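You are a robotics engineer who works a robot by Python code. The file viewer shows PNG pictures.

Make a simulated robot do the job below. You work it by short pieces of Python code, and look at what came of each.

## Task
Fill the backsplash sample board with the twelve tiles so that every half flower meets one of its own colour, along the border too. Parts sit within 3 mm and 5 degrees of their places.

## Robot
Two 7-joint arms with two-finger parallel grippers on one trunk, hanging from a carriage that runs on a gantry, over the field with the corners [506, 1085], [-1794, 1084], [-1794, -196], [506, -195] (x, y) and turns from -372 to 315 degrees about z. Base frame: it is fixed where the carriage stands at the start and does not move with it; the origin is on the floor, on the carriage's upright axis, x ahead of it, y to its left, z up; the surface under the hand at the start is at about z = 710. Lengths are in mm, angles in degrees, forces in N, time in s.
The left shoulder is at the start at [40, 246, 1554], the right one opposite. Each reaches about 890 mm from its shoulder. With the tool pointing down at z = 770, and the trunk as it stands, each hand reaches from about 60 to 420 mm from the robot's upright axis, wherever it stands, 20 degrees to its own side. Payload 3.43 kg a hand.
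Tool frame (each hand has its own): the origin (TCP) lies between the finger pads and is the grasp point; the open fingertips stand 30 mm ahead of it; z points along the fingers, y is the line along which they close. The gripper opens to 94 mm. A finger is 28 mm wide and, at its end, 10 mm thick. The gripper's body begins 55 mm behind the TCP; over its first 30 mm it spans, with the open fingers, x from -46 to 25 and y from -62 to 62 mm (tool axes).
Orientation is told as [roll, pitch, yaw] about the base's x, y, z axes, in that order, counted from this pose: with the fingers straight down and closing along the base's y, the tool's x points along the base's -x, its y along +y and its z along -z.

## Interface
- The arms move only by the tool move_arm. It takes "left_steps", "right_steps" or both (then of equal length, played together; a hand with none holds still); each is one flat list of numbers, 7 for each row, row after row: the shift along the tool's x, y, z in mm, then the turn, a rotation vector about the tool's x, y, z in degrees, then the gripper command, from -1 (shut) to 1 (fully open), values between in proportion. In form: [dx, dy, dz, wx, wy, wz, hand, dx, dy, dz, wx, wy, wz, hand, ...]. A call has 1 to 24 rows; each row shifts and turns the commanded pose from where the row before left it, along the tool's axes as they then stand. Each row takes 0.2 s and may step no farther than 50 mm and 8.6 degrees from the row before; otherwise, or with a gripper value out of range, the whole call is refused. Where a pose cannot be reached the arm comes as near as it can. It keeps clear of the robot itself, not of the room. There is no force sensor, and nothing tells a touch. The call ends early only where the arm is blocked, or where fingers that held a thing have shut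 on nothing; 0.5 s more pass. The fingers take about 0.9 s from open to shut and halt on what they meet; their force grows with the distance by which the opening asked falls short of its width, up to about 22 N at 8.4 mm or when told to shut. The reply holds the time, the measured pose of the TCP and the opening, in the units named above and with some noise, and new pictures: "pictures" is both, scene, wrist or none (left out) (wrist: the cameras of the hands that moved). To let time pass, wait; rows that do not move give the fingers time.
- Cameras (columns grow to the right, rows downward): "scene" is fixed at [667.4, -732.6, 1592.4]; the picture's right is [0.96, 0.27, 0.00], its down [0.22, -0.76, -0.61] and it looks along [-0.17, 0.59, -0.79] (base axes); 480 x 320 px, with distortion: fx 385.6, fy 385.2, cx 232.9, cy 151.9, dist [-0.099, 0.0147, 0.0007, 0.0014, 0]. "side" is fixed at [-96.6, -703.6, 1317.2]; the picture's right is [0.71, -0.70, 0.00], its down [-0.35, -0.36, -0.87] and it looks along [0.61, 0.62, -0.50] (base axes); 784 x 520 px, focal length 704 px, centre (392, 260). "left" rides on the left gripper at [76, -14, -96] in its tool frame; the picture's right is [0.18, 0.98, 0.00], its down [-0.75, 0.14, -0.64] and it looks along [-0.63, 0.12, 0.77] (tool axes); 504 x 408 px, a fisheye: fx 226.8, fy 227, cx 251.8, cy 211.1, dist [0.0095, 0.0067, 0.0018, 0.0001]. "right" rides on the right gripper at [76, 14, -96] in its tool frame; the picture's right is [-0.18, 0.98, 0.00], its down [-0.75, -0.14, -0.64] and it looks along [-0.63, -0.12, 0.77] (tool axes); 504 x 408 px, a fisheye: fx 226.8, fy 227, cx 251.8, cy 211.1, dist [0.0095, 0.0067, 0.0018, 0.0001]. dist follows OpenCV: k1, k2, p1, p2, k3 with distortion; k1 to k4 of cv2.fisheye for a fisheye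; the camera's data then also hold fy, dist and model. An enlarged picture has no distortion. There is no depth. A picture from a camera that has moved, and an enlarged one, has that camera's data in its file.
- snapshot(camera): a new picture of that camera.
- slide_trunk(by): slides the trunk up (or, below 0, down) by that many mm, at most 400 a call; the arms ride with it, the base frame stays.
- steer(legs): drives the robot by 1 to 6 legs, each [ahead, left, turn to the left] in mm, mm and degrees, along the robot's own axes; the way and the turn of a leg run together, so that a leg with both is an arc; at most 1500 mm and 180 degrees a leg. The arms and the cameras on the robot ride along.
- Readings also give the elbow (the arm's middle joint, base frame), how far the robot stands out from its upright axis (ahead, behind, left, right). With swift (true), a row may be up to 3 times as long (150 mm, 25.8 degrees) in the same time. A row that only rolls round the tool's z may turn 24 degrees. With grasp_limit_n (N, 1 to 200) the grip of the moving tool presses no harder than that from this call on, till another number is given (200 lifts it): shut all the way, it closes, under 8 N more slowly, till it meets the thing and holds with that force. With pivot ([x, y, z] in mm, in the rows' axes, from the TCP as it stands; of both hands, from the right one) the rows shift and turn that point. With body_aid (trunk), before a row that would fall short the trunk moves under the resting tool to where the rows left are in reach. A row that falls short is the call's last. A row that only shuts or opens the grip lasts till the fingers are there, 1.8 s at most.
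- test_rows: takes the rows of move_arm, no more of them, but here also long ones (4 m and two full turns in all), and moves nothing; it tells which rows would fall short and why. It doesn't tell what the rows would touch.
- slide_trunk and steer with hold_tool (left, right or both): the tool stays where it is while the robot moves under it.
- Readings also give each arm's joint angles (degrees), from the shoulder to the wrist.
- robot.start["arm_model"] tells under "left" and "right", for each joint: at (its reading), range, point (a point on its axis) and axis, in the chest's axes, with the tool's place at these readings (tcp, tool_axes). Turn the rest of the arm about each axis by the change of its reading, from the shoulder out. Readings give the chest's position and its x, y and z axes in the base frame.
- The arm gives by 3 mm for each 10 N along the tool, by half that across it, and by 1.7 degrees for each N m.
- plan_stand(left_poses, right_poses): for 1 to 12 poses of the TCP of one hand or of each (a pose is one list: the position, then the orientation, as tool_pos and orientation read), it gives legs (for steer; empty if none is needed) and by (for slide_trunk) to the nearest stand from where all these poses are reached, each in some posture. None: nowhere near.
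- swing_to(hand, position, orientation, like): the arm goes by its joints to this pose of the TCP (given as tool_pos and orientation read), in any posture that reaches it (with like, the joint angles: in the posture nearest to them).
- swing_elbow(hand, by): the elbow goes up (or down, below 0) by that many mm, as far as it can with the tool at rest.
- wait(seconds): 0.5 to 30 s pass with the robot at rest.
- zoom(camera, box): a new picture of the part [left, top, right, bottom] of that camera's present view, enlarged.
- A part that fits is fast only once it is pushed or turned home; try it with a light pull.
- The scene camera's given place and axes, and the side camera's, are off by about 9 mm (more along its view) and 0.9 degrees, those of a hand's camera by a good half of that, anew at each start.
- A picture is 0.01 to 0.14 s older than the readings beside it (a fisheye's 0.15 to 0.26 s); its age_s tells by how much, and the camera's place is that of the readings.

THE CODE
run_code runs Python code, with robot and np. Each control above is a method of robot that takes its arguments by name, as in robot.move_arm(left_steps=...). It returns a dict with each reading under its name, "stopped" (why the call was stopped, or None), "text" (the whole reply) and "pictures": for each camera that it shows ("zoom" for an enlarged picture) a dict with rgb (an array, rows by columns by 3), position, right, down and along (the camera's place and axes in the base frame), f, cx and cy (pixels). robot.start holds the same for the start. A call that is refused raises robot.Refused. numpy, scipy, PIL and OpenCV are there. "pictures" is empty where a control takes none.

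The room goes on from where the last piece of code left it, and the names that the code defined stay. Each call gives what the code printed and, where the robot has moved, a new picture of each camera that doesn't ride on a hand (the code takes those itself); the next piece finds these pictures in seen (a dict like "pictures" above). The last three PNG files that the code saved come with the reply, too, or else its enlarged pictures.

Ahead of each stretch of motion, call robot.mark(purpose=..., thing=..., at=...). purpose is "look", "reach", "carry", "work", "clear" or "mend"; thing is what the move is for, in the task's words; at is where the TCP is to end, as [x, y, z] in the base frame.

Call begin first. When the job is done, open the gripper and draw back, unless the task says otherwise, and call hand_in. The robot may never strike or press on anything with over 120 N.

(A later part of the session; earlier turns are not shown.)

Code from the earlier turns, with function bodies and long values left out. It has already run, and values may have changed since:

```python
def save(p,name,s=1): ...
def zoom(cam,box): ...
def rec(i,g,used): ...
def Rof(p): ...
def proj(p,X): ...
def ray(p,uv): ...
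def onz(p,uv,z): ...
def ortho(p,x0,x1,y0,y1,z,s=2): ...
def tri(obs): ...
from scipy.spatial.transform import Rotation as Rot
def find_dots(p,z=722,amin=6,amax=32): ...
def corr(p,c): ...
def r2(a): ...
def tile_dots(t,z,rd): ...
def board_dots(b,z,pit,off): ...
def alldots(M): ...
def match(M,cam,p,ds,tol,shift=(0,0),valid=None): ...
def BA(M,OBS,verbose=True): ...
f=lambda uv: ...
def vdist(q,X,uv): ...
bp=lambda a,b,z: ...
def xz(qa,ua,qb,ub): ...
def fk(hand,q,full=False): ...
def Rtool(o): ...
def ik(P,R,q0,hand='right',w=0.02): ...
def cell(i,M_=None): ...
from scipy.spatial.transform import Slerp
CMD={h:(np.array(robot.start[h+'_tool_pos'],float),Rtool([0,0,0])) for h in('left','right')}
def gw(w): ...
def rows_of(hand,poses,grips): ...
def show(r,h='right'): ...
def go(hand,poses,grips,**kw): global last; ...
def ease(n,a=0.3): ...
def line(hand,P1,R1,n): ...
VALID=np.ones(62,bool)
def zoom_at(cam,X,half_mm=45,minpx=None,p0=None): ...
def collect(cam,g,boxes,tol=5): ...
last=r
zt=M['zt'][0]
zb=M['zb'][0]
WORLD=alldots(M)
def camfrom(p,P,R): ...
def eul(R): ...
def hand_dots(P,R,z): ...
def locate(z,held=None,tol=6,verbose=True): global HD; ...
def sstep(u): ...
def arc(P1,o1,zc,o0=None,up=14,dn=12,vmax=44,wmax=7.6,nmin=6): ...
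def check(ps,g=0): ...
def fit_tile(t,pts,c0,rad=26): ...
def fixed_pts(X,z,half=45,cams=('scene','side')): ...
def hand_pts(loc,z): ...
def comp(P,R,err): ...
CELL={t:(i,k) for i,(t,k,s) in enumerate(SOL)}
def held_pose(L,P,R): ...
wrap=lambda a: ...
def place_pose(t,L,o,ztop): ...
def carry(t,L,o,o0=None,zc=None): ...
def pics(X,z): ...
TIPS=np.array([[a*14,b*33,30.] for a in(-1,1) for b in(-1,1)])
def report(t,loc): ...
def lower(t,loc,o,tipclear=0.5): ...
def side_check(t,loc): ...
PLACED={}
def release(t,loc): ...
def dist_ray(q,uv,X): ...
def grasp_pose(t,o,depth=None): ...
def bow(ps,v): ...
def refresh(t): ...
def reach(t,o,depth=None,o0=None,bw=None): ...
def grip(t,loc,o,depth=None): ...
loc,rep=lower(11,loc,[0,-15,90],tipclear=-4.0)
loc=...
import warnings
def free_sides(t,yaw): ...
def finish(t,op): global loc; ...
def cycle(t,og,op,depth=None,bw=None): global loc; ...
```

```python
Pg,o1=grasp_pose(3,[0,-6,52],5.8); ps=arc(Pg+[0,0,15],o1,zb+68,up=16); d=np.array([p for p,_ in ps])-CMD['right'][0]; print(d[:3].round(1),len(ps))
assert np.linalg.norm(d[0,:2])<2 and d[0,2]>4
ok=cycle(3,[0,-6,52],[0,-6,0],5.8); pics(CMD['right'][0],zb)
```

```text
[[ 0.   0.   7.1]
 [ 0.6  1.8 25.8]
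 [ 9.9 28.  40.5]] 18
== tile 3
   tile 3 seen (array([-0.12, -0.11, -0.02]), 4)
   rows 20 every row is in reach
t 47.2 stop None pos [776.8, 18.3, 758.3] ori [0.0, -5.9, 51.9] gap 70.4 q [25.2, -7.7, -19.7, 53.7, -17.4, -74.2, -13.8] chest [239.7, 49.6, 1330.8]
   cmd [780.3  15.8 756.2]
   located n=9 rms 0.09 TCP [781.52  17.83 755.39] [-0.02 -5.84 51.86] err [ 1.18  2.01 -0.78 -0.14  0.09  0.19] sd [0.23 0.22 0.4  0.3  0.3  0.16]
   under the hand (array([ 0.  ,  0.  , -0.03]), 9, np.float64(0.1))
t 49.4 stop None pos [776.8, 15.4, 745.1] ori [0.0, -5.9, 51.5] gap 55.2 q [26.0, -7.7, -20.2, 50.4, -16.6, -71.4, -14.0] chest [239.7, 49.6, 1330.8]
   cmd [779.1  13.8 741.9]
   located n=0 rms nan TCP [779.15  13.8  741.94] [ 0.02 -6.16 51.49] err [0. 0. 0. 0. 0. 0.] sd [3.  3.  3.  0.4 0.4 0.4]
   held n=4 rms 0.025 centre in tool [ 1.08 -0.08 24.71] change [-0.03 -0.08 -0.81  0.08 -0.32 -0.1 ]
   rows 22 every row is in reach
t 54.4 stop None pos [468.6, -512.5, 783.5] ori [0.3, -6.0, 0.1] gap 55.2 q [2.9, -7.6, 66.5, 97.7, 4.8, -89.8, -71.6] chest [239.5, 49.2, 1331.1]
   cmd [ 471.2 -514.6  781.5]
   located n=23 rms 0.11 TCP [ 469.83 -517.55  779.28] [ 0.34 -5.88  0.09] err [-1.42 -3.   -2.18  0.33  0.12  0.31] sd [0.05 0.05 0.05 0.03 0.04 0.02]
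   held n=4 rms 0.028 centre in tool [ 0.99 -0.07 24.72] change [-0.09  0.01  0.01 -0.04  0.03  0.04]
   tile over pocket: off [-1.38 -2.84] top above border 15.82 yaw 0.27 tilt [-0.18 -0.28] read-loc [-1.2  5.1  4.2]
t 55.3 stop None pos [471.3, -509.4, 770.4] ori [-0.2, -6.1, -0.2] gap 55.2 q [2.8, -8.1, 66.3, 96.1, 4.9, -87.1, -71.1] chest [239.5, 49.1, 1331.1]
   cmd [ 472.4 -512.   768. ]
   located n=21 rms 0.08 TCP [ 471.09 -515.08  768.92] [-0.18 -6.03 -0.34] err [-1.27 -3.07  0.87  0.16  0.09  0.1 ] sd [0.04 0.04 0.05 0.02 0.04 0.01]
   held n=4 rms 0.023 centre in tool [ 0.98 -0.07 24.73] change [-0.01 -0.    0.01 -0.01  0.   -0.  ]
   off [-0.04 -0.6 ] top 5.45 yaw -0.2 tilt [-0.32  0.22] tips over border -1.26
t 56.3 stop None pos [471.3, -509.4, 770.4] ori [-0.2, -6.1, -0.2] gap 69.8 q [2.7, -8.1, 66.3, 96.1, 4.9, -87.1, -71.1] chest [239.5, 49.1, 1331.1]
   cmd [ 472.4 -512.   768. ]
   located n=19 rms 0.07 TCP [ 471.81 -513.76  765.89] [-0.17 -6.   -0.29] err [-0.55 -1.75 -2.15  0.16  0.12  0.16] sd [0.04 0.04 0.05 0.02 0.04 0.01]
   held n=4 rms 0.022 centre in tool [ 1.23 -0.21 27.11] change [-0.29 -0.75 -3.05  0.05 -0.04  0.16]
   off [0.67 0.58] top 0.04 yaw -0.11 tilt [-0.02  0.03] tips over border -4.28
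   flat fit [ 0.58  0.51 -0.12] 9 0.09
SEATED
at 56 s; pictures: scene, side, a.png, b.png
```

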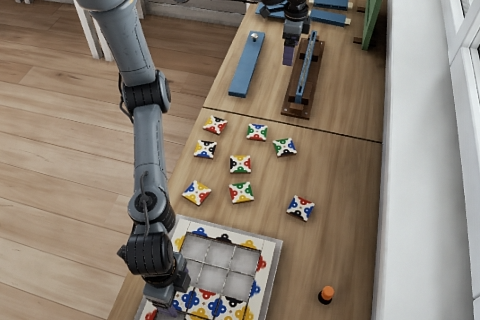

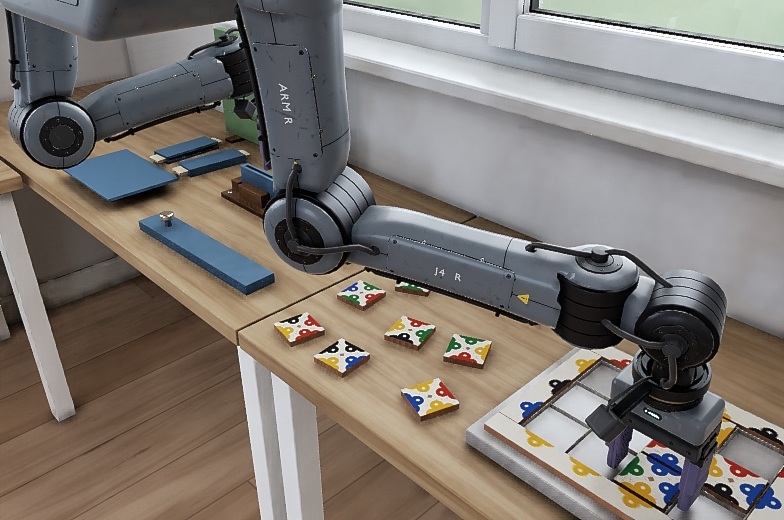

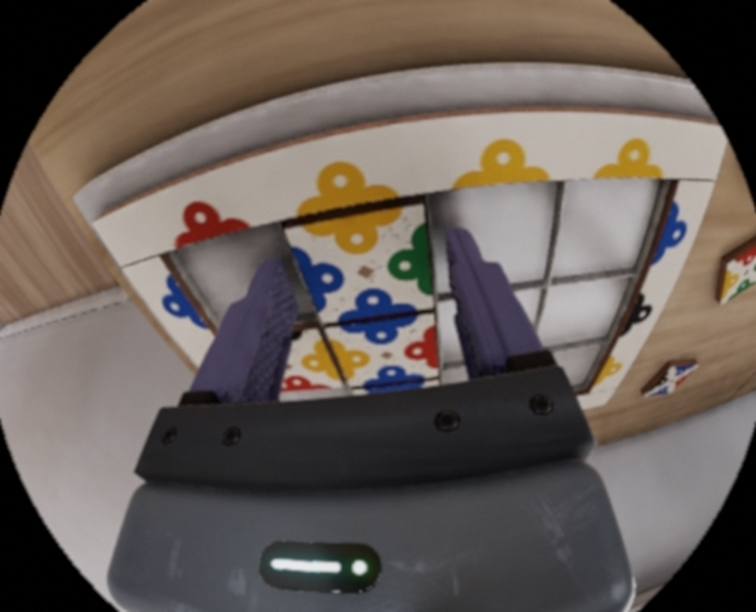

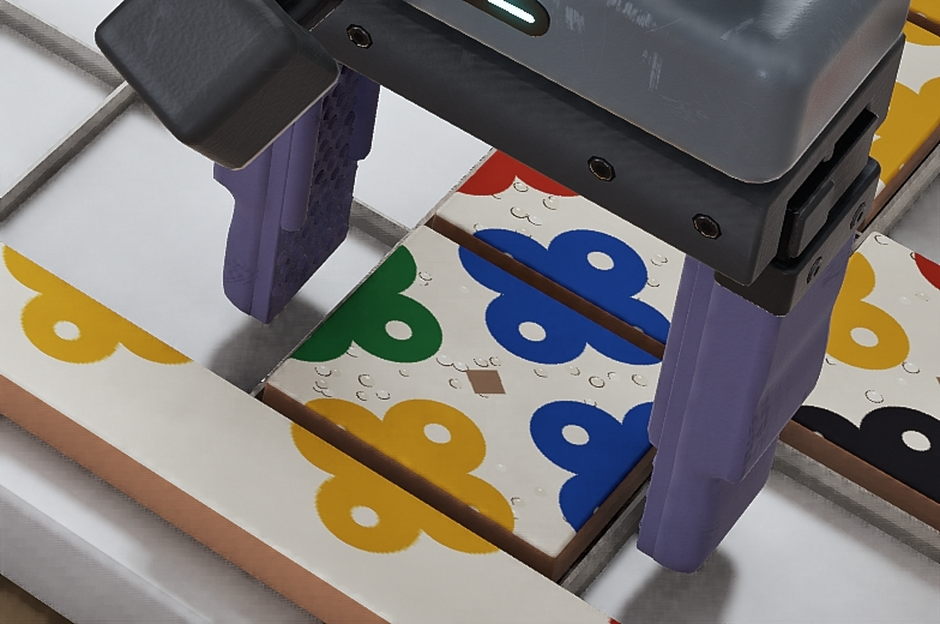

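```python
def lower(t,loc,o,tipclear=0.5):
    L=loc['L']; P1,o1=place_pose(t,L,o,zb); R1=Rtool(o1)
    P1[2]+=max(0.5,zb+tipclear-(P1+TIPS@R1.T)[:,2].min())
    Pc,Rc=comp(P1,R1,loc['err']); P,R=CMD['right']; sl=Slerp([0,1],Rot.from_matrix([R,Rc]))
    ps=[(P+(Pc-P)*[a,a,b],sl(a).as_matrix()) for a,b in[(.8,.3),(1,.75),(1,.96),(1,1),(1,1)]]
    r=go('right',ps,-1); loc=locate(zb+3,held=(t,L)); return loc,report(t,loc)
ok=cycle(10,[0,0,-104],[0,0,0]); pics(CMD['right'][0],zb)
```

```text
== tile 10
   tile 10 seen (array([0.1 , 0.11, 0.03]), 4)
   rows 20 every row is in reach
t 60.4 stop None pos [693.3, -208.7, 760.7] ori [0.0, 0.1, -103.5] gap 69.8 q [9.5, -5.1, -2.2, 77.3, 56.3, -84.6, 50.4] chest [239.5, 49.1, 1331.1]
   cmd [ 695.4 -211.4  756.5]
   located n=26 rms 0.06 TCP [ 695.17 -212.41  756.05] [   0.04    0.16 -103.6 ] err [-0.24 -1.02 -0.41  0.15 -0.07  0.09] sd [0.04 0.06 0.09 0.03 0.02 0.01]
   under the hand (array([ 0.01,  0.  , -0.  ]), 9, np.float64(0.1))
t 63.0 stop None pos [693.9, -208.1, 745.0] ori [-0.1, 0.1, -103.5] gap 55.1 q [9.9, -7.3, 1.3, 74.7, 53.6, -80.9, 50.4] chest [239.5, 49.2, 1331.1]
   cmd [ 695.6 -210.4  741.9]
   located n=12 rms 0.03 TCP [ 695.56 -212.07  740.77] [  -0.06    0.25 -103.58] err [-0.09 -1.7  -1.11  0.41 -0.07  0.19] sd [0.12 0.12 0.19 0.04 0.04 0.03]
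   held n=4 rms 0.024 centre in tool [ 0.42 -0.07 25.01] change [ 0.42 -0.07 -0.79 -0.09 -0.29  0.18]
   rows 22 every row is in reach
t 67.5 stop None pos [471.5, -571.4, 784.8] ori [-0.1, 0.0, 0.4] gap 55.1 q [2.1, 4.4, 60.7, 86.6, 10.0, -91.3, -71.1] chest [239.5, 49.2, 1331.5]
   cmd [ 473.1 -575.   781.8]
   located n=27 rms 0.07 TCP [ 472.17 -576.37  779.7 ] [-0.07  0.13  0.28] err [-0.9  -1.41 -2.08 -0.07  0.13  0.19] sd [0.06 0.04 0.07 0.02 0.03 0.01]
   held n=4 rms 0.025 centre in tool [ 0.36 -0.07 25.01] change [-0.06  0.01  0.    0.03  0.03 -0.01]
   tile over pocket: off [-0.9  -1.44] top above border 15.92 yaw 0.2 tilt [-0.13  0.02] read-loc [-0.7  5.   5.1]
t 68.6 stop None pos [471.5, -571.8, 774.0] ori [-0.1, 0.0, 0.3] gap 55.1 q [2.4, 4.3, 60.9, 84.9, 9.8, -89.6, -71.1] chest [239.5, 49.2, 1331.5]
   cmd [ 473.8 -573.8  771.1]
   located n=23 rms 0.06 TCP [ 472.94 -575.85  770.05] [-0.14  0.12  0.22] err [-0.84 -2.08 -1.1  -0.21  0.25  0.33] sd [0.06 0.04 0.09 0.03 0.03 0.01]
   held n=4 rms 0.023 centre in tool [ 0.36 -0.08 25.02] change [-0.01 -0.01  0.01 -0.   -0.03 -0.  ]
   off [-0.12 -0.95] top 6.26 yaw 0.14 tilt [-0.17  0.08] tips over border 1.17
t 69.6 stop None pos [471.6, -571.8, 774.1] ori [-0.1, 0.0, -0.4] gap 70.4 q [2.4, 4.3, 60.9, 84.9, 10.1, -89.6, -70.8] chest [239.5, 49.1, 1331.5]
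   cmd [ 473.8 -573.8  771.1]
   located n=17 rms 0.05 TCP [ 472.87 -575.78  769.63] [-0.13  0.11 -0.28] err [-0.91 -2.01 -1.52 -0.2   0.23 -0.16] sd [0.06 0.04 0.11 0.03 0.03 0.01]
   held n=4 rms 0.022 centre in tool [ 0.39  0.4  30.77] change [ 0.16 -0.49 -0.51  0.05 -0.02 -0.29]
   off [-0.22 -0.41] top 0.09 yaw -0.21 tilt [-0.03  0.05] tips over border 0.76
   flat fit [-0.29 -0.5  -0.21] 9 0.09
SEATED
at 70 s; pictures: scene, side, a.png, b.png
```

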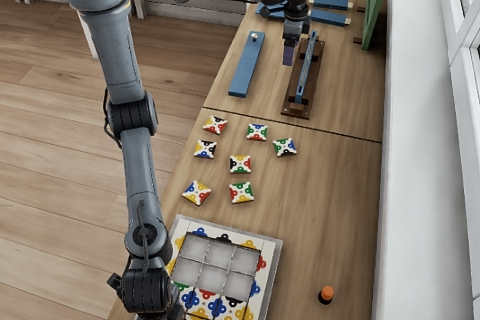

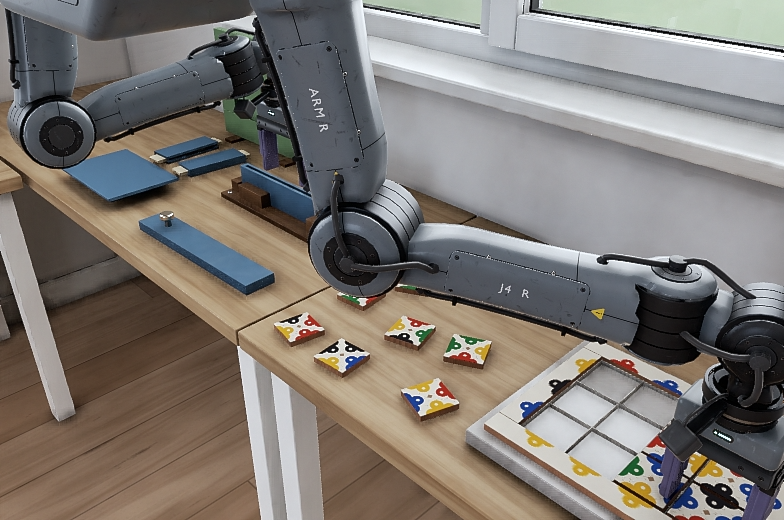

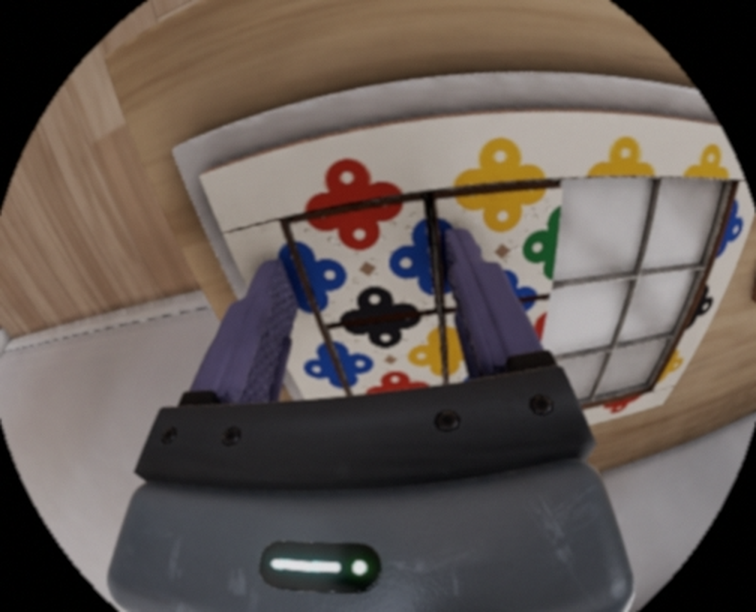

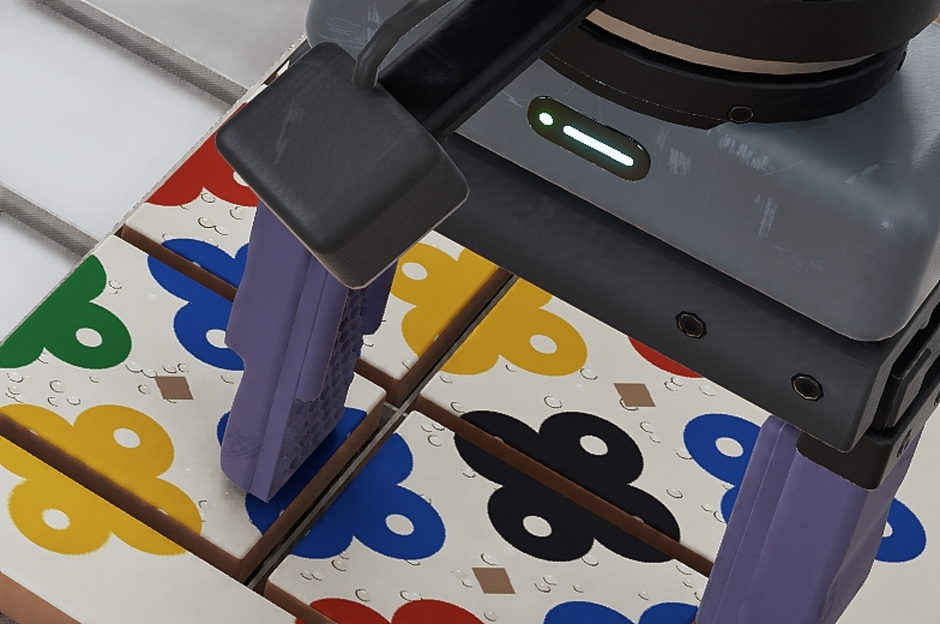

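```python
DEPTH=3.8
ok=cycle(0,[0,0,79],[0,0,0]); pics(CMD['right'][0],zb)
```

```text
== tile 0
   tile 0 seen (array([-0.01, -0.11,  0.02]), 8)
   rows 20 every row is in reach
t 74.2 stop None pos [396.1, 9.0, 760.3] ori [0.1, 0.2, 79.4] gap 70.4 q [-13.0, 20.9, -63.7, 109.8, 30.4, -84.9, -44.1] chest [239.5, 49.1, 1331.6]
   cmd [398.3   5.3 756.9]
   located n=27 rms 0.06 TCP [396.58   8.3  755.15] [ 0.27  0.31 79.39] err [-1.72  2.99 -1.72 -0.25  0.32 -0.16] sd [0.04 0.06 0.09 0.04 0.02 0.01]
   under the hand (array([-0.01,  0.01, -0.01]), 9, np.float64(0.09))
t 76.4 stop None pos [397.3, 5.9, 748.1] ori [-0.3, -0.1, 79.9] gap 55.2 q [-14.8, 20.2, -61.2, 107.8, 28.9, -82.0, -45.5] chest [239.5, 49.2, 1331.6]
   cmd [400.    2.3 743.6]
   located n=17 rms 0.02 TCP [398.29   5.19 741.82] [-0.29 -0.02 79.93] err [-1.73  2.87 -1.77 -0.29  0.03  0.22] sd [0.06 0.06 0.13 0.04 0.04 0.02]
   held n=4 rms 0.022 centre in tool [-0.34 -0.09 26.13] change [-0.34 -0.09 -0.07 -0.36 -0.12  0.19]
   rows 22 every row is in reach
t 81.6 stop None pos [593.1, -571.4, 786.0] ori [-0.1, 0.1, 0.3] gap 55.2 q [16.5, 13.0, 44.2, 66.3, 43.6, -86.0, -89.5] chest [240.1, 50.4, 1331.8]
   cmd [ 593.1 -575.1  782.9]
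   located n=34 rms 0.09 TCP [ 594.72 -576.53  780.83] [-0.07  0.44  0.31] err [ 1.61 -1.38 -2.07 -0.07  0.43  0.22] sd [0.06 0.04 0.09 0.04 0.06 0.01]
   held n=4 rms 0.030 centre in tool [-0.39 -0.1  26.12] change [-0.06 -0.01 -0.01 -0.03  0.08 -0.  ]
   tile over pocket: off [ 1.47 -1.42] top above border 15.94 yaw 0.22 tilt [ 0.4  -0.31] read-loc [-1.6  5.1  5.2]
t 82.7 stop None pos [590.2, -570.6, 773.9] ori [0.0, -0.1, 0.2] gap 55.2 q [17.3, 12.2, 46.6, 64.8, 42.0, -83.6, -89.8] chest [240.1, 50.4, 1331.8]
   cmd [ 591.7 -574.   771.1]
   located n=34 rms 0.05 TCP [ 591.89 -576.75  769.64] [ 0.06 -0.08  0.26] err [ 0.21 -2.78 -1.5  -0.02  0.35  0.39] sd [0.04 0.03 0.07 0.03 0.05 0.01]
   held n=4 rms 0.030 centre in tool [-0.4  -0.1  26.12] change [-0.    0.    0.    0.02 -0.03  0.  ]
   off [-1.12 -1.58] top 4.74 yaw 0.17 tilt [-0.15 -0.42] tips over border 0.82
NOT CENTRED
at 83 s; pictures: scene, side, a.png, b.png
```

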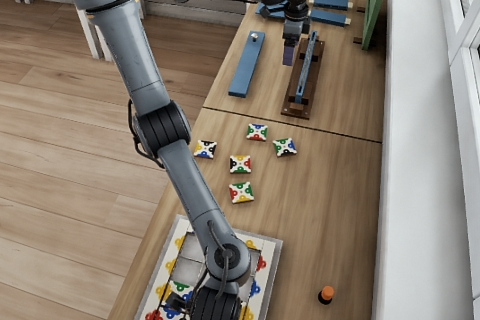

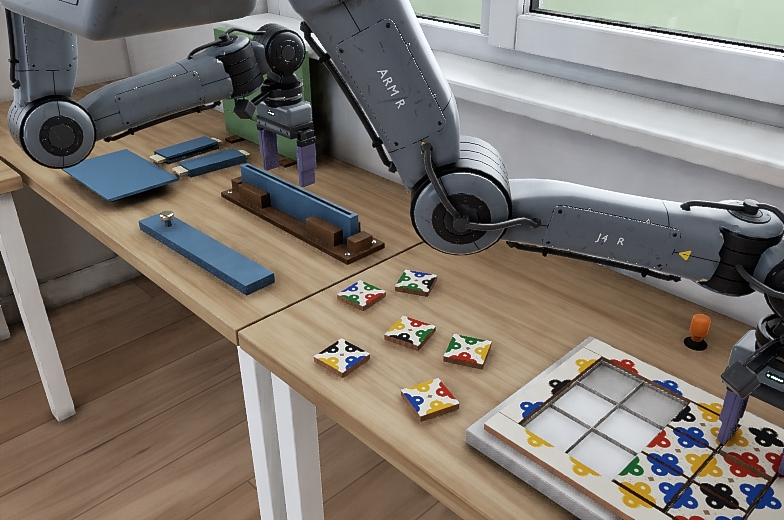

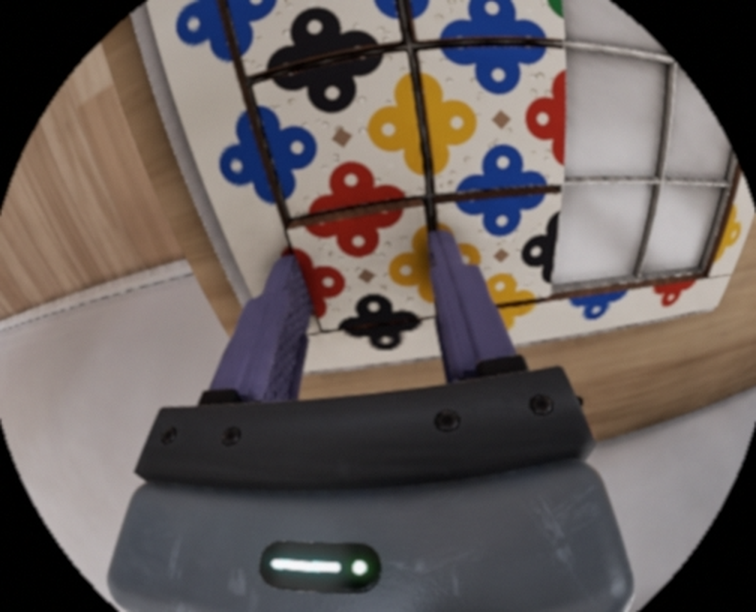

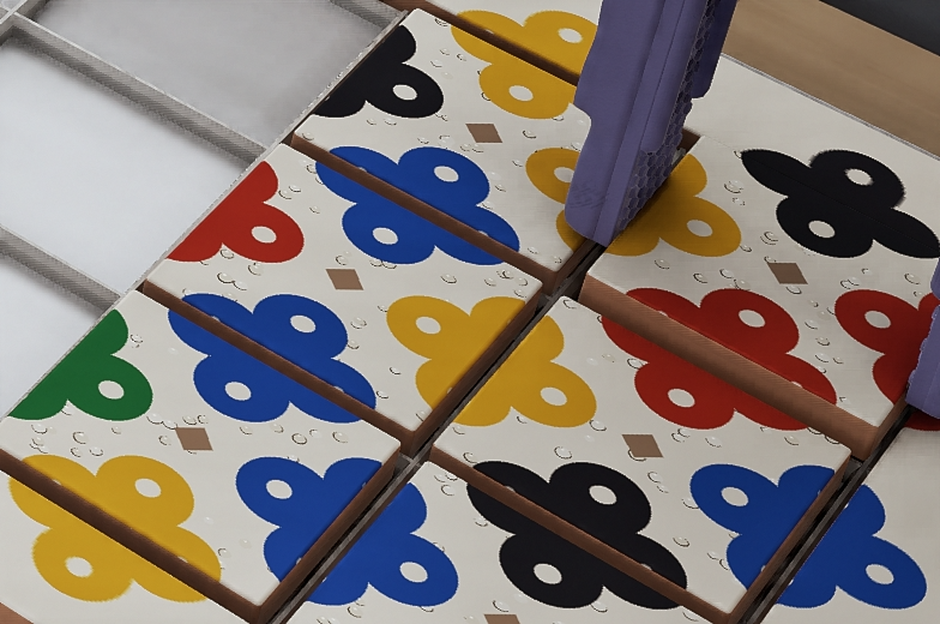

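```python
def nudge(t,k=0.8):
    global loc
    off,top_,dy,tip=report(t,loc); P,R=CMD['right']; P1=P-np.r_[off*k,0]
    r=go('right',[(P1,R)]*2,-1); loc=locate(zb+3,held=(t,loc['L'])); return report(t,loc)
rep=nudge(0)
if np.abs(rep[0]).max()<1.25:
    loc,ok=release(0,loc); print(ok)
pics(CMD['right'][0],zb)
```

```text
off [-1.12 -1.58] top 4.74 yaw 0.17 tilt [-0.15 -0.42] tips over border 0.82
t 83.3 stop None pos [590.7, -571.3, 774.0] ori [0.0, -0.1, 0.2] gap 55.2 q [17.2, 12.0, 46.5, 64.9, 42.1, -83.5, -89.7] chest [240.1, 50.5, 1331.8]
   cmd [ 592.6 -572.7  771.1]
   located n=34 rms 0.05 TCP [ 592.24 -576.42  769.17] [ 0.   -0.11  0.29] err [-0.33 -3.72 -1.96 -0.07  0.32  0.43] sd [0.04 0.03 0.06 0.03 0.05 0.01]
   held n=4 rms 0.027 centre in tool [-0.4  -0.1  26.13] change [-0.   -0.    0.01  0.02 -0.01 -0.  ]
   off [-0.75 -1.28] top 4.27 yaw 0.21 tilt [-0.19 -0.35] tips over border 0.37
at 83 s; pictures: scene, side, a.png, b.png
```

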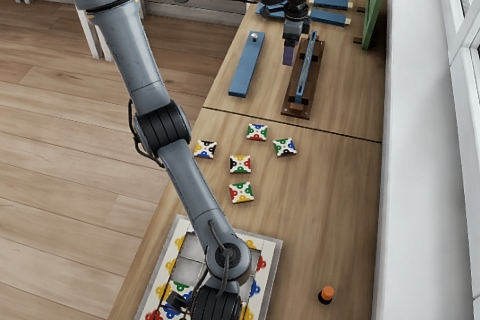

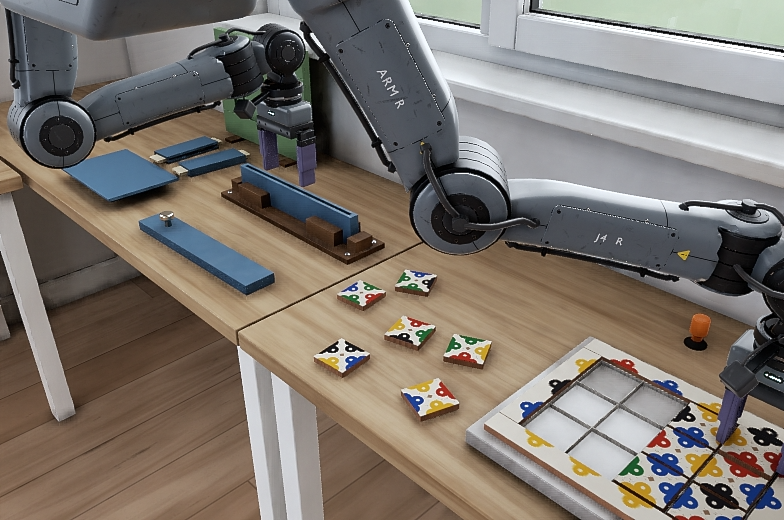

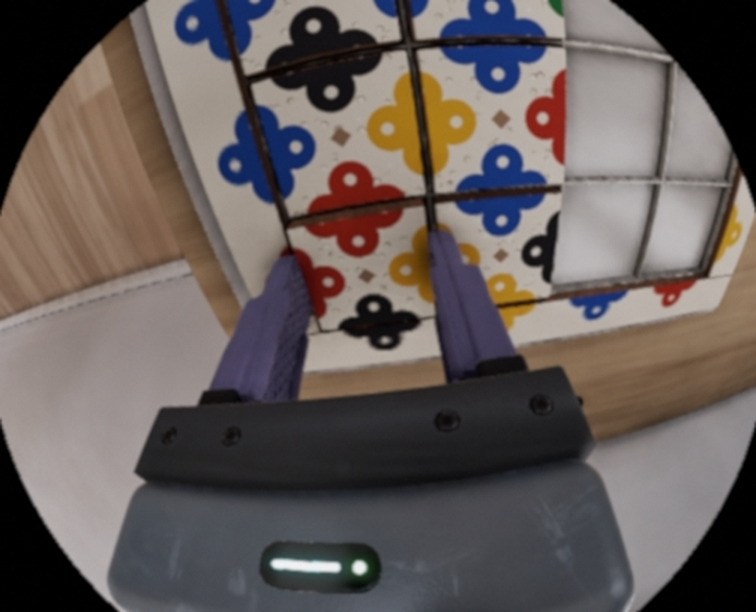

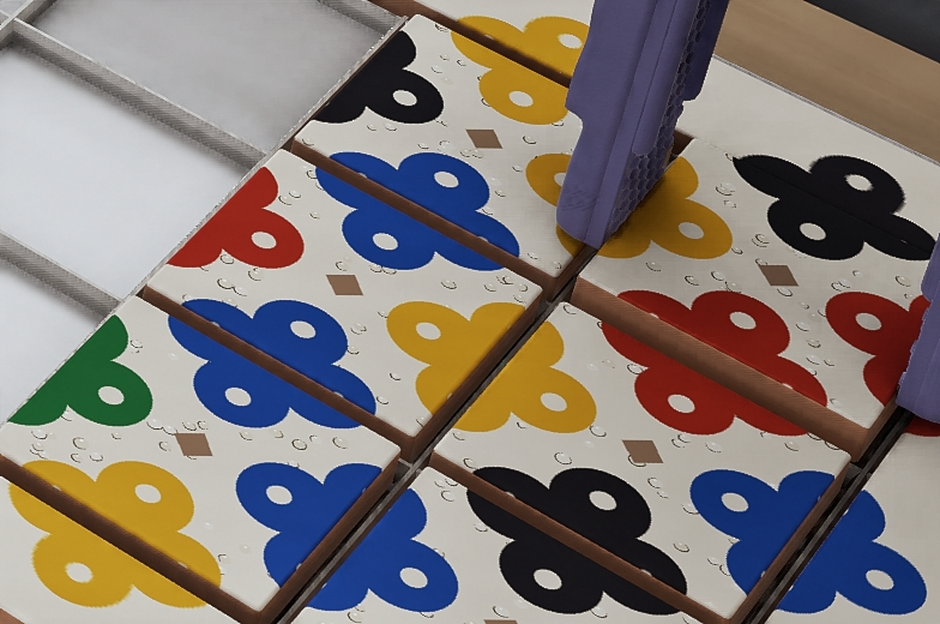

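```python
o=side_check(0,loc)
if np.abs(o['side']).max()<1.3:
    loc,ok=release(0,loc); print(ok)
pics(CMD['right'][0],zb)
```

```text
side off [-0.73 -0.07] n 4
t 84.2 stop None pos [592.5, -569.8, 773.8] ori [0.0, -0.2, -0.3] gap 70.3 q [17.4, 12.1, 46.4, 64.8, 42.3, -83.5, -89.4] chest [240.1, 50.3, 1331.8]
   cmd [ 592.6 -572.7  771.1]
   located n=31 rms 0.05 TCP [ 593.43 -575.21  769.31] [ 0.01 -0.11 -0.2 ] err [ 0.86 -2.5  -1.83 -0.06  0.33 -0.06] sd [0.04 0.03 0.07 0.03 0.04 0.01]
   held n=4 rms 0.022 centre in tool [ 0.43 -0.26 30.5 ] change [ 1.58 -1.43  0.1   0.04 -0.06 -0.46]
   off [-0.39 -0.22] top 0.04 yaw -0.04 tilt [-0.05  0.03] tips over border 0.5
   flat fit [-0.48 -0.29 -0.05] 9 0.09
True
at 84 s; pictures: scene, side, a.png, b.png
```

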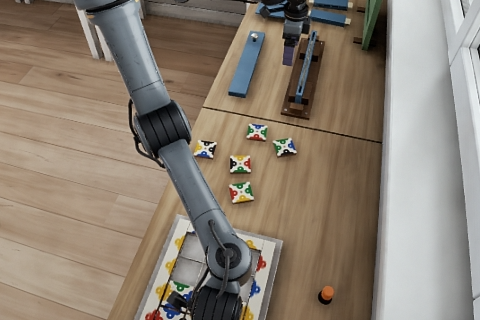

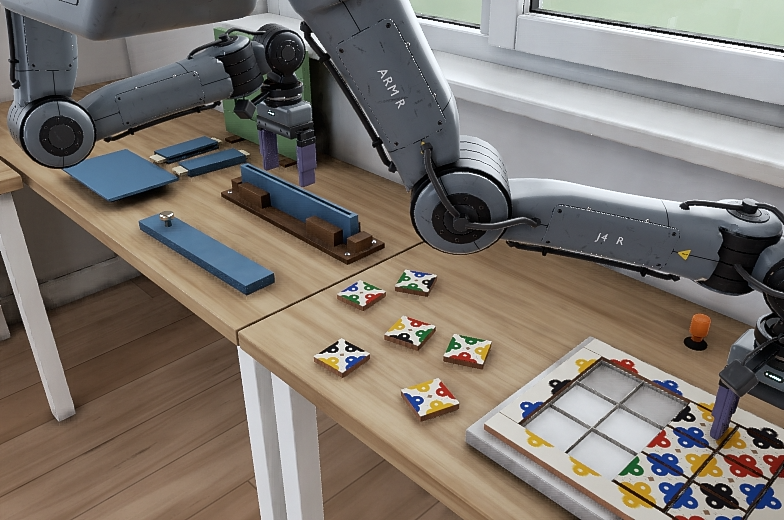

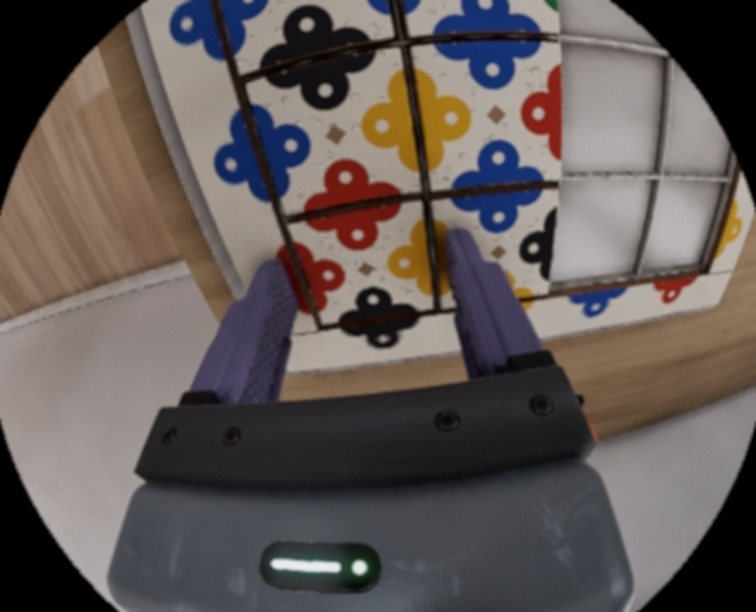

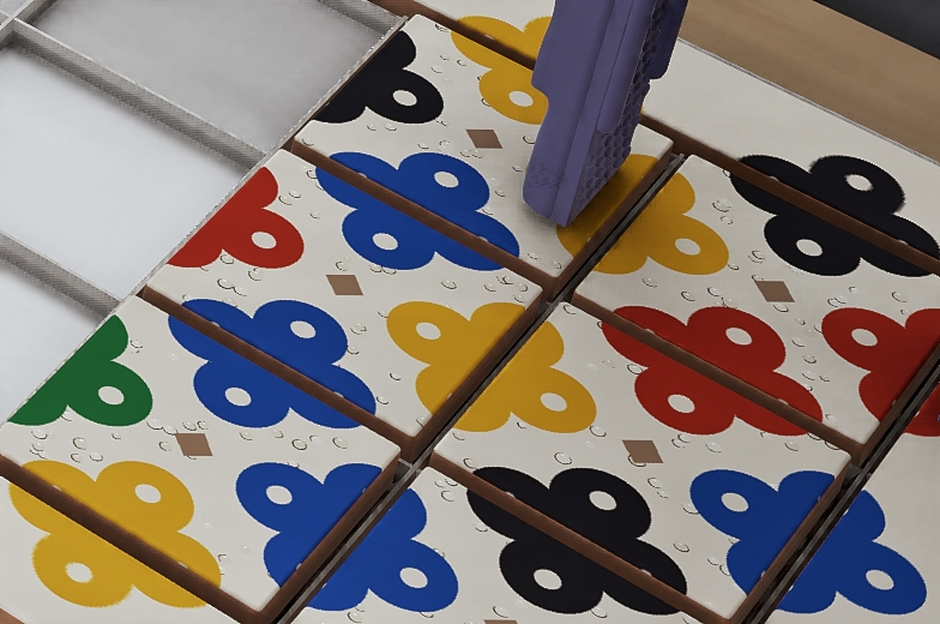

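```python
ok=cycle(2,[0,0,27],[0,0,0])
if ok: ok=cycle(1,[0,0,6],[0,0,0])
pics(CMD['right'][0],zb)
```

```text
== tile 2
   tile 2 seen (array([-0.03, -0.11, -0.  ]), 8)
   rows 20 every row is in reach
t 88.4 stop None pos [613.1, -23.5, 761.2] ori [0.2, 0.0, 26.8] gap 70.3 q [0.7, -4.1, -34.2, 85.3, 56.5, -86.7, -49.0] chest [240.2, 50.3, 1331.5]
   cmd [617.1 -25.2 756.9]
   located n=21 rms 0.06 TCP [615.81 -23.9  755.73] [ 0.27  0.21 26.83] err [-1.34  1.31 -1.13  0.15  0.31 -0.09] sd [0.08 0.06 0.09 0.05 0.09 0.02]
   under the hand (array([ 0.  , -0.  , -0.02]), 9, np.float64(0.09))
t 90.4 stop None pos [615.8, -24.8, 745.6] ori [-0.1, -0.3, 27.0] gap 55.1 q [-0.4, -6.4, -30.8, 83.0, 53.6, -82.8, -49.6] chest [240.1, 50.3, 1331.5]
   cmd [618.5 -26.5 743. ]
   located n=10 rms 0.03 TCP [617.46 -25.53 741.63] [-0.16 -0.17 27.14] err [-1.02  0.98 -1.37  0.08  0.08  0.13] sd [0.14 0.19 0.51 0.15 0.3  0.04]
   held n=4 rms 0.022 centre in tool [-0.01 -0.08 25.75] change [-0.01 -0.08 -0.45 -0.04 -0.02  0.26]
   rows 18 every row is in reach
t 94.2 stop None pos [592.1, -452.0, 786.1] ori [0.1, -0.1, 0.4] gap 55.1 q [4.9, 4.2, 28.6, 84.7, 56.2, -91.7, -85.5] chest [240.1, 50.4, 1331.5]
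   cmd [ 593.6 -454.4  782.5]
   located n=49 rms 0.05 TCP [ 592.66 -455.98  779.99] [-0.    0.06  0.49] err [-0.98 -1.61 -2.53 -0.    0.06  0.33] sd [0.04 0.04 0.04 0.01 0.03 0.01]
   held n=4 rms 0.026 centre in tool [-0.03 -0.08 25.7 ] change [-0.02  0.   -0.06 -0.04  0.07 -0.01]
   tile over pocket: off [-0.98 -1.6 ] top above border 15.52 yaw 0.34 tilt [ 0.11 -0.08] read-loc [-0.6  4.   6.1]
t 95.2 stop None pos [592.9, -449.7, 774.7] ori [-0.1, -0.1, -0.1] gap 55.1 q [6.2, 2.7, 30.6, 82.8, 55.1, -89.0, -85.8] chest [240.1, 50.4, 1331.5]
   cmd [ 594.4 -453.   771.6]
   located n=46 rms 0.05 TCP [ 594.58 -454.34  769.28] [ 0.01  0.05 -0.03] err [ 0.13 -1.33 -2.32  0.01  0.12  0.15] sd [0.03 0.03 0.04 0.02 0.03 0.01]
   held n=4 rms 0.025 centre in tool [-0.03 -0.08 25.7 ] change [-0.   -0.    0.   -0.01 -0.01  0.  ]
   off [0.94 0.04] top 4.81 yaw -0.18 tilt [ 0.09 -0.11] tips over border 0.49
t 96.4 stop None pos [592.9, -449.9, 774.8] ori [-0.1, -0.1, -0.1] gap 70.2 q [6.2, 2.7, 30.6, 82.8, 55.1, -89.0, -85.8] chest [240.1, 50.3, 1331.5]
   cmd [ 594.4 -453.   771.6]
   located n=46 rms 0.05 TCP [ 594.79 -454.28  769.5 ] [-0.02  0.03 -0.01] err [ 0.34 -1.28 -2.1  -0.02  0.09  0.17] sd [0.03 0.03 0.04 0.02 0.03 0.01]
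   held n=4 rms 0.023 centre in tool [ 0.79 -0.24 30.64] change [-0.11 -0.12  0.13  0.04  0.02  0.06]
   off [ 0.34 -0.09] top 0.09 yaw -0.04 tilt [-0.01  0.07] tips over border 0.71
   flat fit [ 0.27 -0.18 -0.02] 9 0.09
SEATED
== tile 1
   tile 1 seen (array([ 0.03, -0.  , -0.  ]), 8)
   rows 18 every row is in reach
t 100.1 stop None pos [525.1, 11.2, 760.3] ori [-0.1, -0.1, 6.7] gap 70.2 q [-5.4, 3.0, -50.1, 94.4, 60.8, -87.3, -17.4] chest [241.3, 49.1, 1331.3]
   cmd [527.7  10.1 756.9]
   located n=27 rms 0.06 TCP [526.85  11.52 755.79] [-0.1   0.21  6.7 ] err [-0.85  1.42 -1.08 -0.12  0.2   0.22] sd [0.1  0.04 0.12 0.03 0.06 0.02]
   under the hand (array([0.  , 0.02, 0.  ]), 9, np.float64(0.09))
t 102.1 stop None pos [525.6, 10.2, 745.8] ori [0.3, -0.1, 6.4] gap 55.3 q [-8.4, -0.2, -44.8, 92.3, 57.3, -82.8, -19.0] chest [241.3, 49.2, 1331.3]
   cmd [528.5   8.7 742.9]
   located n=15 rms 0.04 TCP [527.62  10.   740.59] [ 0.29 -0.04  6.34] err [-0.92  1.32 -2.36  0.18  0.2   0.07] sd [0.11 0.08 0.21 0.05 0.07 0.03]
   held n=4 rms 0.020 centre in tool [-0.06 -0.06 24.83] change [-0.06 -0.06 -1.37  0.3   0.08 -0.06]
   rows 19 every row is in reach
t 106.2 stop None pos [529.5, -451.9, 784.0] ori [0.0, 0.0, -0.1] gap 55.3 q [-2.6, 1.4, 32.3, 93.1, 58.2, -93.1, -90.2] chest [241.2, 49.2, 1331.2]
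   cmd [ 533.2 -454.3  781.6]
   located n=55 rms 0.06 TCP [ 531.78 -455.63  778.92] [ 0.    0.11 -0.14] err [-1.41 -1.35 -2.68  0.01  0.11  0.01] sd [0.03 0.03 0.02 0.01 0.03 0.01]
   held n=4 rms 0.023 centre in tool [-0.15 -0.06 24.79] change [-0.09  0.   -0.04 -0.02  0.01  0.01]
   tile over pocket: off [-1.37 -1.34] top above border 15.36 yaw 0.0 tilt [0.2  0.27] read-loc [-2.3  3.7  5.1]
t 107.2 stop None pos [531.9, -451.6, 773.7] ori [0.1, 0.0, -0.2] gap 55.3 q [-1.1, -0.1, 34.2, 91.4, 57.1, -90.7, -91.2] chest [241.2, 49.2, 1331.2]
   cmd [ 534.3 -453.1  771.8]
   located n=49 rms 0.05 TCP [ 533.27 -454.69  769.75] [ 0.05  0.1  -0.17] err [-1.03 -1.55 -2.    0.06  0.21 -0.01] sd [0.03 0.03 0.02 0.01 0.03 0.01]
   held n=4 rms 0.024 centre in tool [-0.15 -0.06 24.79] change [-0.   -0.    0.    0.01 -0.01  0.  ]
   off [ 0.13 -0.38] top 6.18 yaw -0.03 tilt [0.18 0.24] tips over border 0.92
t 108.2 stop None pos [532.0, -451.6, 773.7] ori [0.1, 0.0, -0.2] gap 70.2 q [-1.1, -0.1, 34.2, 91.4, 57.1, -90.7, -91.2] chest [241.2, 49.1, 1331.2]
   cmd [ 534.3 -453.1  771.8]
   located n=48 rms 0.05 TCP [ 533.35 -454.66  768.85] [ 0.06  0.09 -0.16] err [-0.95 -1.52 -2.9   0.07  0.2  -0.  ] sd [0.03 0.03 0.02 0.01 0.03 0.01]
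   held n=4 rms 0.021 centre in tool [ 0.08 -0.04 29.98] change [ 0.12 -0.36 -1.    0.05  0.01  0.05]
   off [-0.03 -0.33] top 0.1 yaw -0.04 tilt [0.   0.04] tips over border 0.02
   flat fit [-0.1  -0.41 -0.04] 9 0.09
SEATED
at 108 s; pictures: scene, side, a.png, b.png
```

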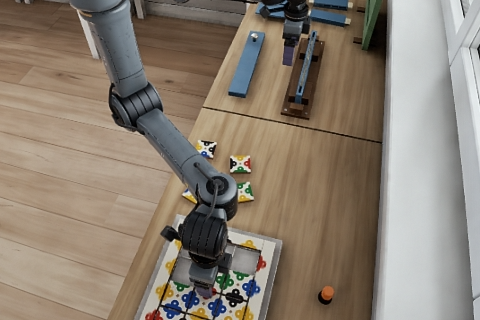

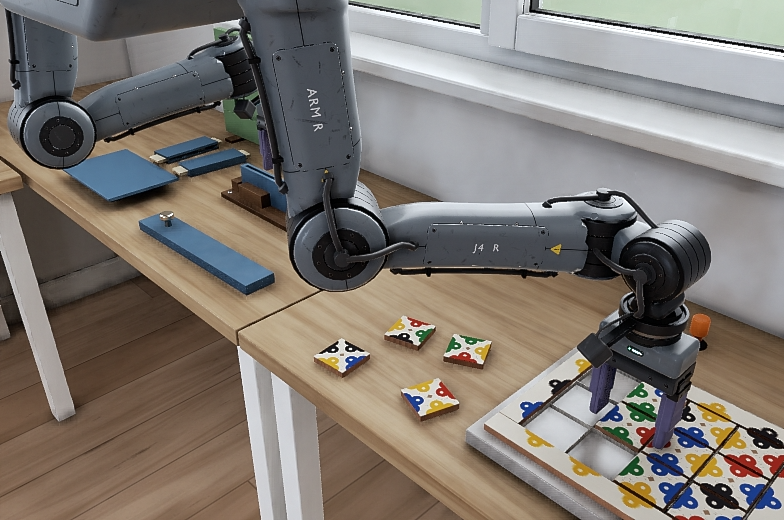

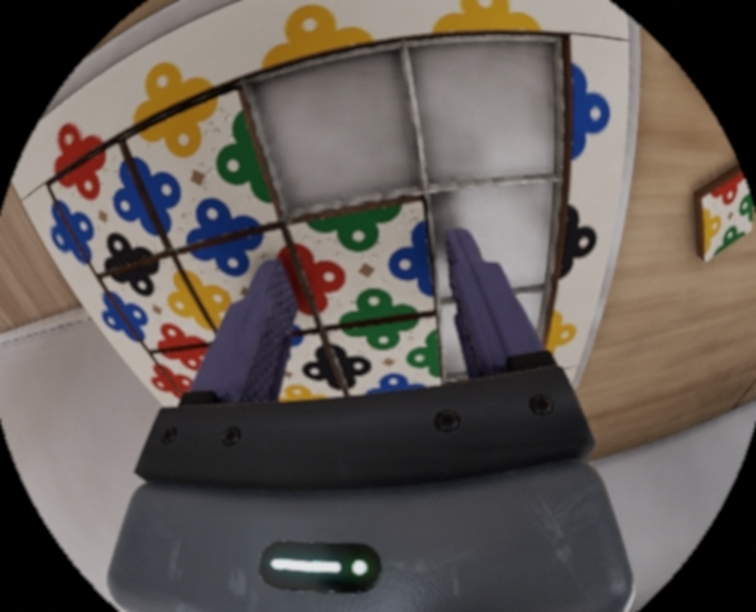

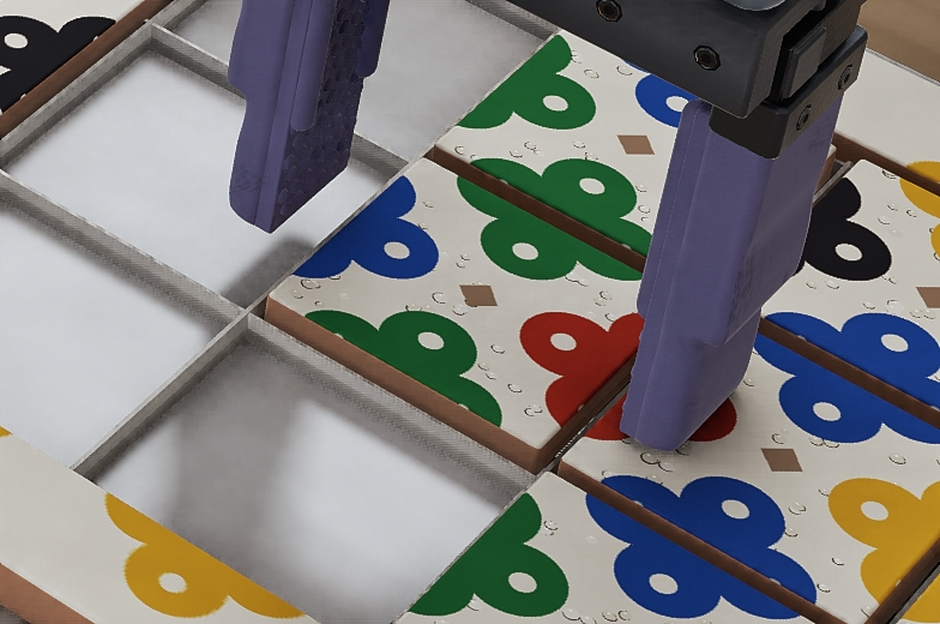

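```python
def finish(t,op):
    global loc
    loc['err'][:2]*=0.85
    loc,rep=lower(t,loc,op,tipclear=0.5)
    if not(np.abs(rep[0]).max()<1.25 and abs(rep[2])<1 and loc['hn']>=3): print('NOT CENTRED'); return False
    loc,ok=release(t,loc); print('SEATED' if ok else 'NOT SEATED'); return ok
ok=cycle(5,[0,0,16],[0,0,0])
if ok: ok=cycle(4,[0,0,5],[0,0,0])
pics(CMD['right'][0],zb)
```

```text
== tile 5
   tile 5 seen (array([ 0.03, -0.03,  0.03]), 8)
   rows 15 every row is in reach
t 111.6 stop None pos [506.6, -114.7, 758.5] ori [0.1, -0.3, 15.8] gap 70.2 q [-19.3, 3.6, -27.5, 106.0, 62.1, -83.5, -50.6] chest [241.3, 49.2, 1331.2]
   cmd [ 509.5 -117.   756.9]
   located n=27 rms 0.07 TCP [ 508.22 -116.55  753.78] [ 0.09 -0.02 15.72] err [-1.28  0.5  -3.09  0.09  0.   -0.11] sd [0.05 0.03 0.07 0.03 0.04 0.01]
   under the hand (array([0.02, 0.01, 0.01]), 9, np.float64(0.09))
t 113.6 stop None pos [508.6, -116.0, 745.9] ori [0.0, 0.0, 16.2] gap 55.2 q [-20.2, 0.0, -23.6, 103.8, 58.5, -80.8, -52.0] chest [241.2, 49.2, 1331.2]
   cmd [ 510.8 -117.5  745. ]
   located n=15 rms 0.05 TCP [ 510.13 -117.32  741.7 ] [ 0.12  0.09 16.17] err [-0.64  0.23 -3.25  0.18  0.12  0.22] sd [0.05 0.04 0.09 0.04 0.04 0.02]
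   held n=4 rms 0.025 centre in tool [ 0.49 -0.08 26.01] change [ 0.49 -0.08 -0.19  0.11 -0.18  0.04]
   rows 15 every row is in reach
t 116.9 stop None pos [591.8, -390.7, 784.7] ori [0.2, -0.2, 0.0] gap 55.2 q [0.0, 2.5, 19.2, 90.8, 60.9, -93.0, -79.9] chest [241.2, 49.3, 1331.5]
   cmd [ 594.2 -394.   782.8]
   located n=60 rms 0.05 TCP [ 593.47 -395.94  780.36] [ 0.18 -0.1  -0.02] err [-0.77 -1.96 -2.42  0.18 -0.1   0.04] sd [0.03 0.03 0.03 0.01 0.03 0.01]
   held n=4 rms 0.027 centre in tool [ 0.41 -0.08 25.99] change [-0.08 -0.   -0.02 -0.    0.02 -0.02]
   tile over pocket: off [-0.65 -1.89] top above border 15.6 yaw 0.05 tilt [-0.26 -0.07] read-loc [-1.7  5.2  4.3]
t 118.0 stop None pos [592.3, -389.8, 773.5] ori [0.2, 0.3, -0.1] gap 55.2 q [1.0, 1.1, 20.4, 88.9, 59.9, -90.8, -80.2] chest [241.3, 49.2, 1331.5]
   cmd [ 594.8 -392.3  771.7]
   located n=57 rms 0.05 TCP [ 594.2  -393.28  769.42] [ 0.06  0.41 -0.03] err [-0.62 -0.98 -2.27  0.23  0.31  0.09] sd [0.03 0.03 0.03 0.01 0.02 0.01]
   held n=4 rms 0.025 centre in tool [ 0.42 -0.08 25.99] change [ 0.01 -0.   -0.01 -0.02  0.01  0.  ]
   off [-0.16  0.72] top 4.66 yaw 0.05 tilt [0.25 0.03] tips over border 0.52
t 119.0 stop None pos [592.2, -389.7, 773.5] ori [0.2, 0.3, -0.1] gap 70.4 q [0.9, 1.1, 20.4, 88.9, 59.9, -90.8, -80.2] chest [241.2, 49.1, 1331.5]
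   cmd [ 594.8 -392.3  771.7]
   located n=57 rms 0.05 TCP [ 594.5  -393.6   769.43] [ 0.06  0.4  -0.02] err [-0.32 -1.29 -2.26  0.24  0.3   0.09] sd [0.03 0.03 0.03 0.01 0.02 0.01]
   held n=4 rms 0.023 centre in tool [ 0.58 -0.09 30.59] change [ 0.35  0.71 -0.05  0.09 -0.   -0.02]
   off [-0.04  0.4 ] top 0.07 yaw 0.02 tilt [-0.01  0.08] tips over border 0.53
   flat fit [-0.13  0.32  0.02] 9 0.09
SEATED
== tile 4
   tile 4 seen (array([-0.02, -0.1 , -0.01]), 4)
   rows 15 every row is in reach
t 123.0 stop None pos [397.2, -88.8, 759.6] ori [0.2, -0.2, 5.3] gap 70.4 q [-34.1, 11.1, -36.9, 115.6, 55.1, -75.4, -22.9] chest [241.3, 49.2, 1331.1]
   cmd [398.8 -91.8 756.9]
   located n=16 rms 0.07 TCP [398.12 -90.28 754.7 ] [ 0.24 -0.01  5.3 ] err [-0.66  1.49 -2.16  0.24  0.01  0.14] sd [0.13 0.05 0.17 0.06 0.07 0.02]
   under the hand (array([ 0.01, -0.  ,  0.01]), 9, np.float64(0.09))
t 125.1 stop None pos [396.9, -91.0, 747.0] ori [-0.3, -0.1, 5.3] gap 55.1 q [-35.6, 8.3, -33.5, 113.4, 50.8, -72.9, -22.7] chest [241.2, 49.1, 1331.1]
   cmd [399.4 -93.3 744. ]
   located n=6 rms 0.03 TCP [398.38 -92.07 741.97] [-0.16 -0.09  5.31] err [-1.05  1.18 -2.06  0.09 -0.09  0.29] sd [0.26 0.31 0.5  0.1  0.07 0.03]
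   held n=4 rms 0.022 centre in tool [-0.45 -0.08 26.  ] change [-0.45 -0.08 -0.2  -0.22  0.04  0.16]
   rows 16 every row is in reach
t 128.5 stop None pos [531.0, -391.6, 785.9] ori [-0.1, -0.1, 0.0] gap 55.1 q [-8.6, -0.3, 21.9, 99.9, 61.5, -93.3, -83.3] chest [241.1, 49.2, 1331.3]
   cmd [ 532.9 -393.9  782.8]
   located n=62 rms 0.06 TCP [ 532.71 -394.58  779.97] [-0.13 -0.02  0.06] err [-0.2  -0.71 -2.81 -0.13 -0.02  0.  ] sd [0.03 0.03 0.02 0.01 0.02 0.01]
   held n=4 rms 0.023 centre in tool [-0.57 -0.07 25.96] change [-0.13  0.01 -0.04  0.05  0.04 -0.  ]
   tile over pocket: off [-0.06 -0.76] top above border 15.23 yaw 0.0 tilt [ 0.06 -0.05] read-loc [-1.7  3.   5.9]
t 129.5 stop None pos [531.0, -391.4, 774.8] ori [0.3, 0.0, 0.0] gap 55.1 q [-7.1, -2.3, 24.5, 98.0, 60.3, -91.3, -84.9] chest [241.2, 49.1, 1331.3]
   cmd [ 532.9 -393.3  772.1]
   located n=56 rms 0.06 TCP [ 532.56 -394.42  769.72] [0.36 0.11 0.01] err [-0.39 -1.15 -2.36  0.23  0.1  -0.04] sd [0.03 0.03 0.02 0.01 0.02 0.01]
   held n=4 rms 0.023 centre in tool [-0.58 -0.08 25.97] change [-0.01 -0.01  0.01  0.   -0.02  0.  ]
   off [-0.26 -0.39] top 4.97 yaw -0.05 tilt [ 0.18 -0.53] tips over border 0.71
t 130.5 stop None pos [531.1, -391.2, 774.6] ori [0.3, 0.0, 0.0] gap 70.2 q [-7.1, -2.3, 24.5, 97.9, 60.3, -91.3, -84.9] chest [241.2, 49.1, 1331.3]
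   cmd [ 532.9 -393.3  772.1]
   located n=55 rms 0.06 TCP [ 532.6  -394.39  769.5 ] [0.33 0.11 0.02] err [-0.34 -1.12 -2.58  0.2   0.09 -0.03] sd [0.03 0.03 0.02 0.01 0.02 0.01]
   held n=4 rms 0.021 centre in tool [-0.41  0.02 30.63] change [ 0.44 -0.26 -0.31  0.04  0.02 -0.06]
   off [-0.4  -0.25] top 0.1 yaw 0.07 tilt [0.02 0.07] tips over border 0.51
   flat fit [-0.46 -0.33  0.09] 9 0.09
SEATED
at 131 s; pictures: scene, side, a.png, b.png
```

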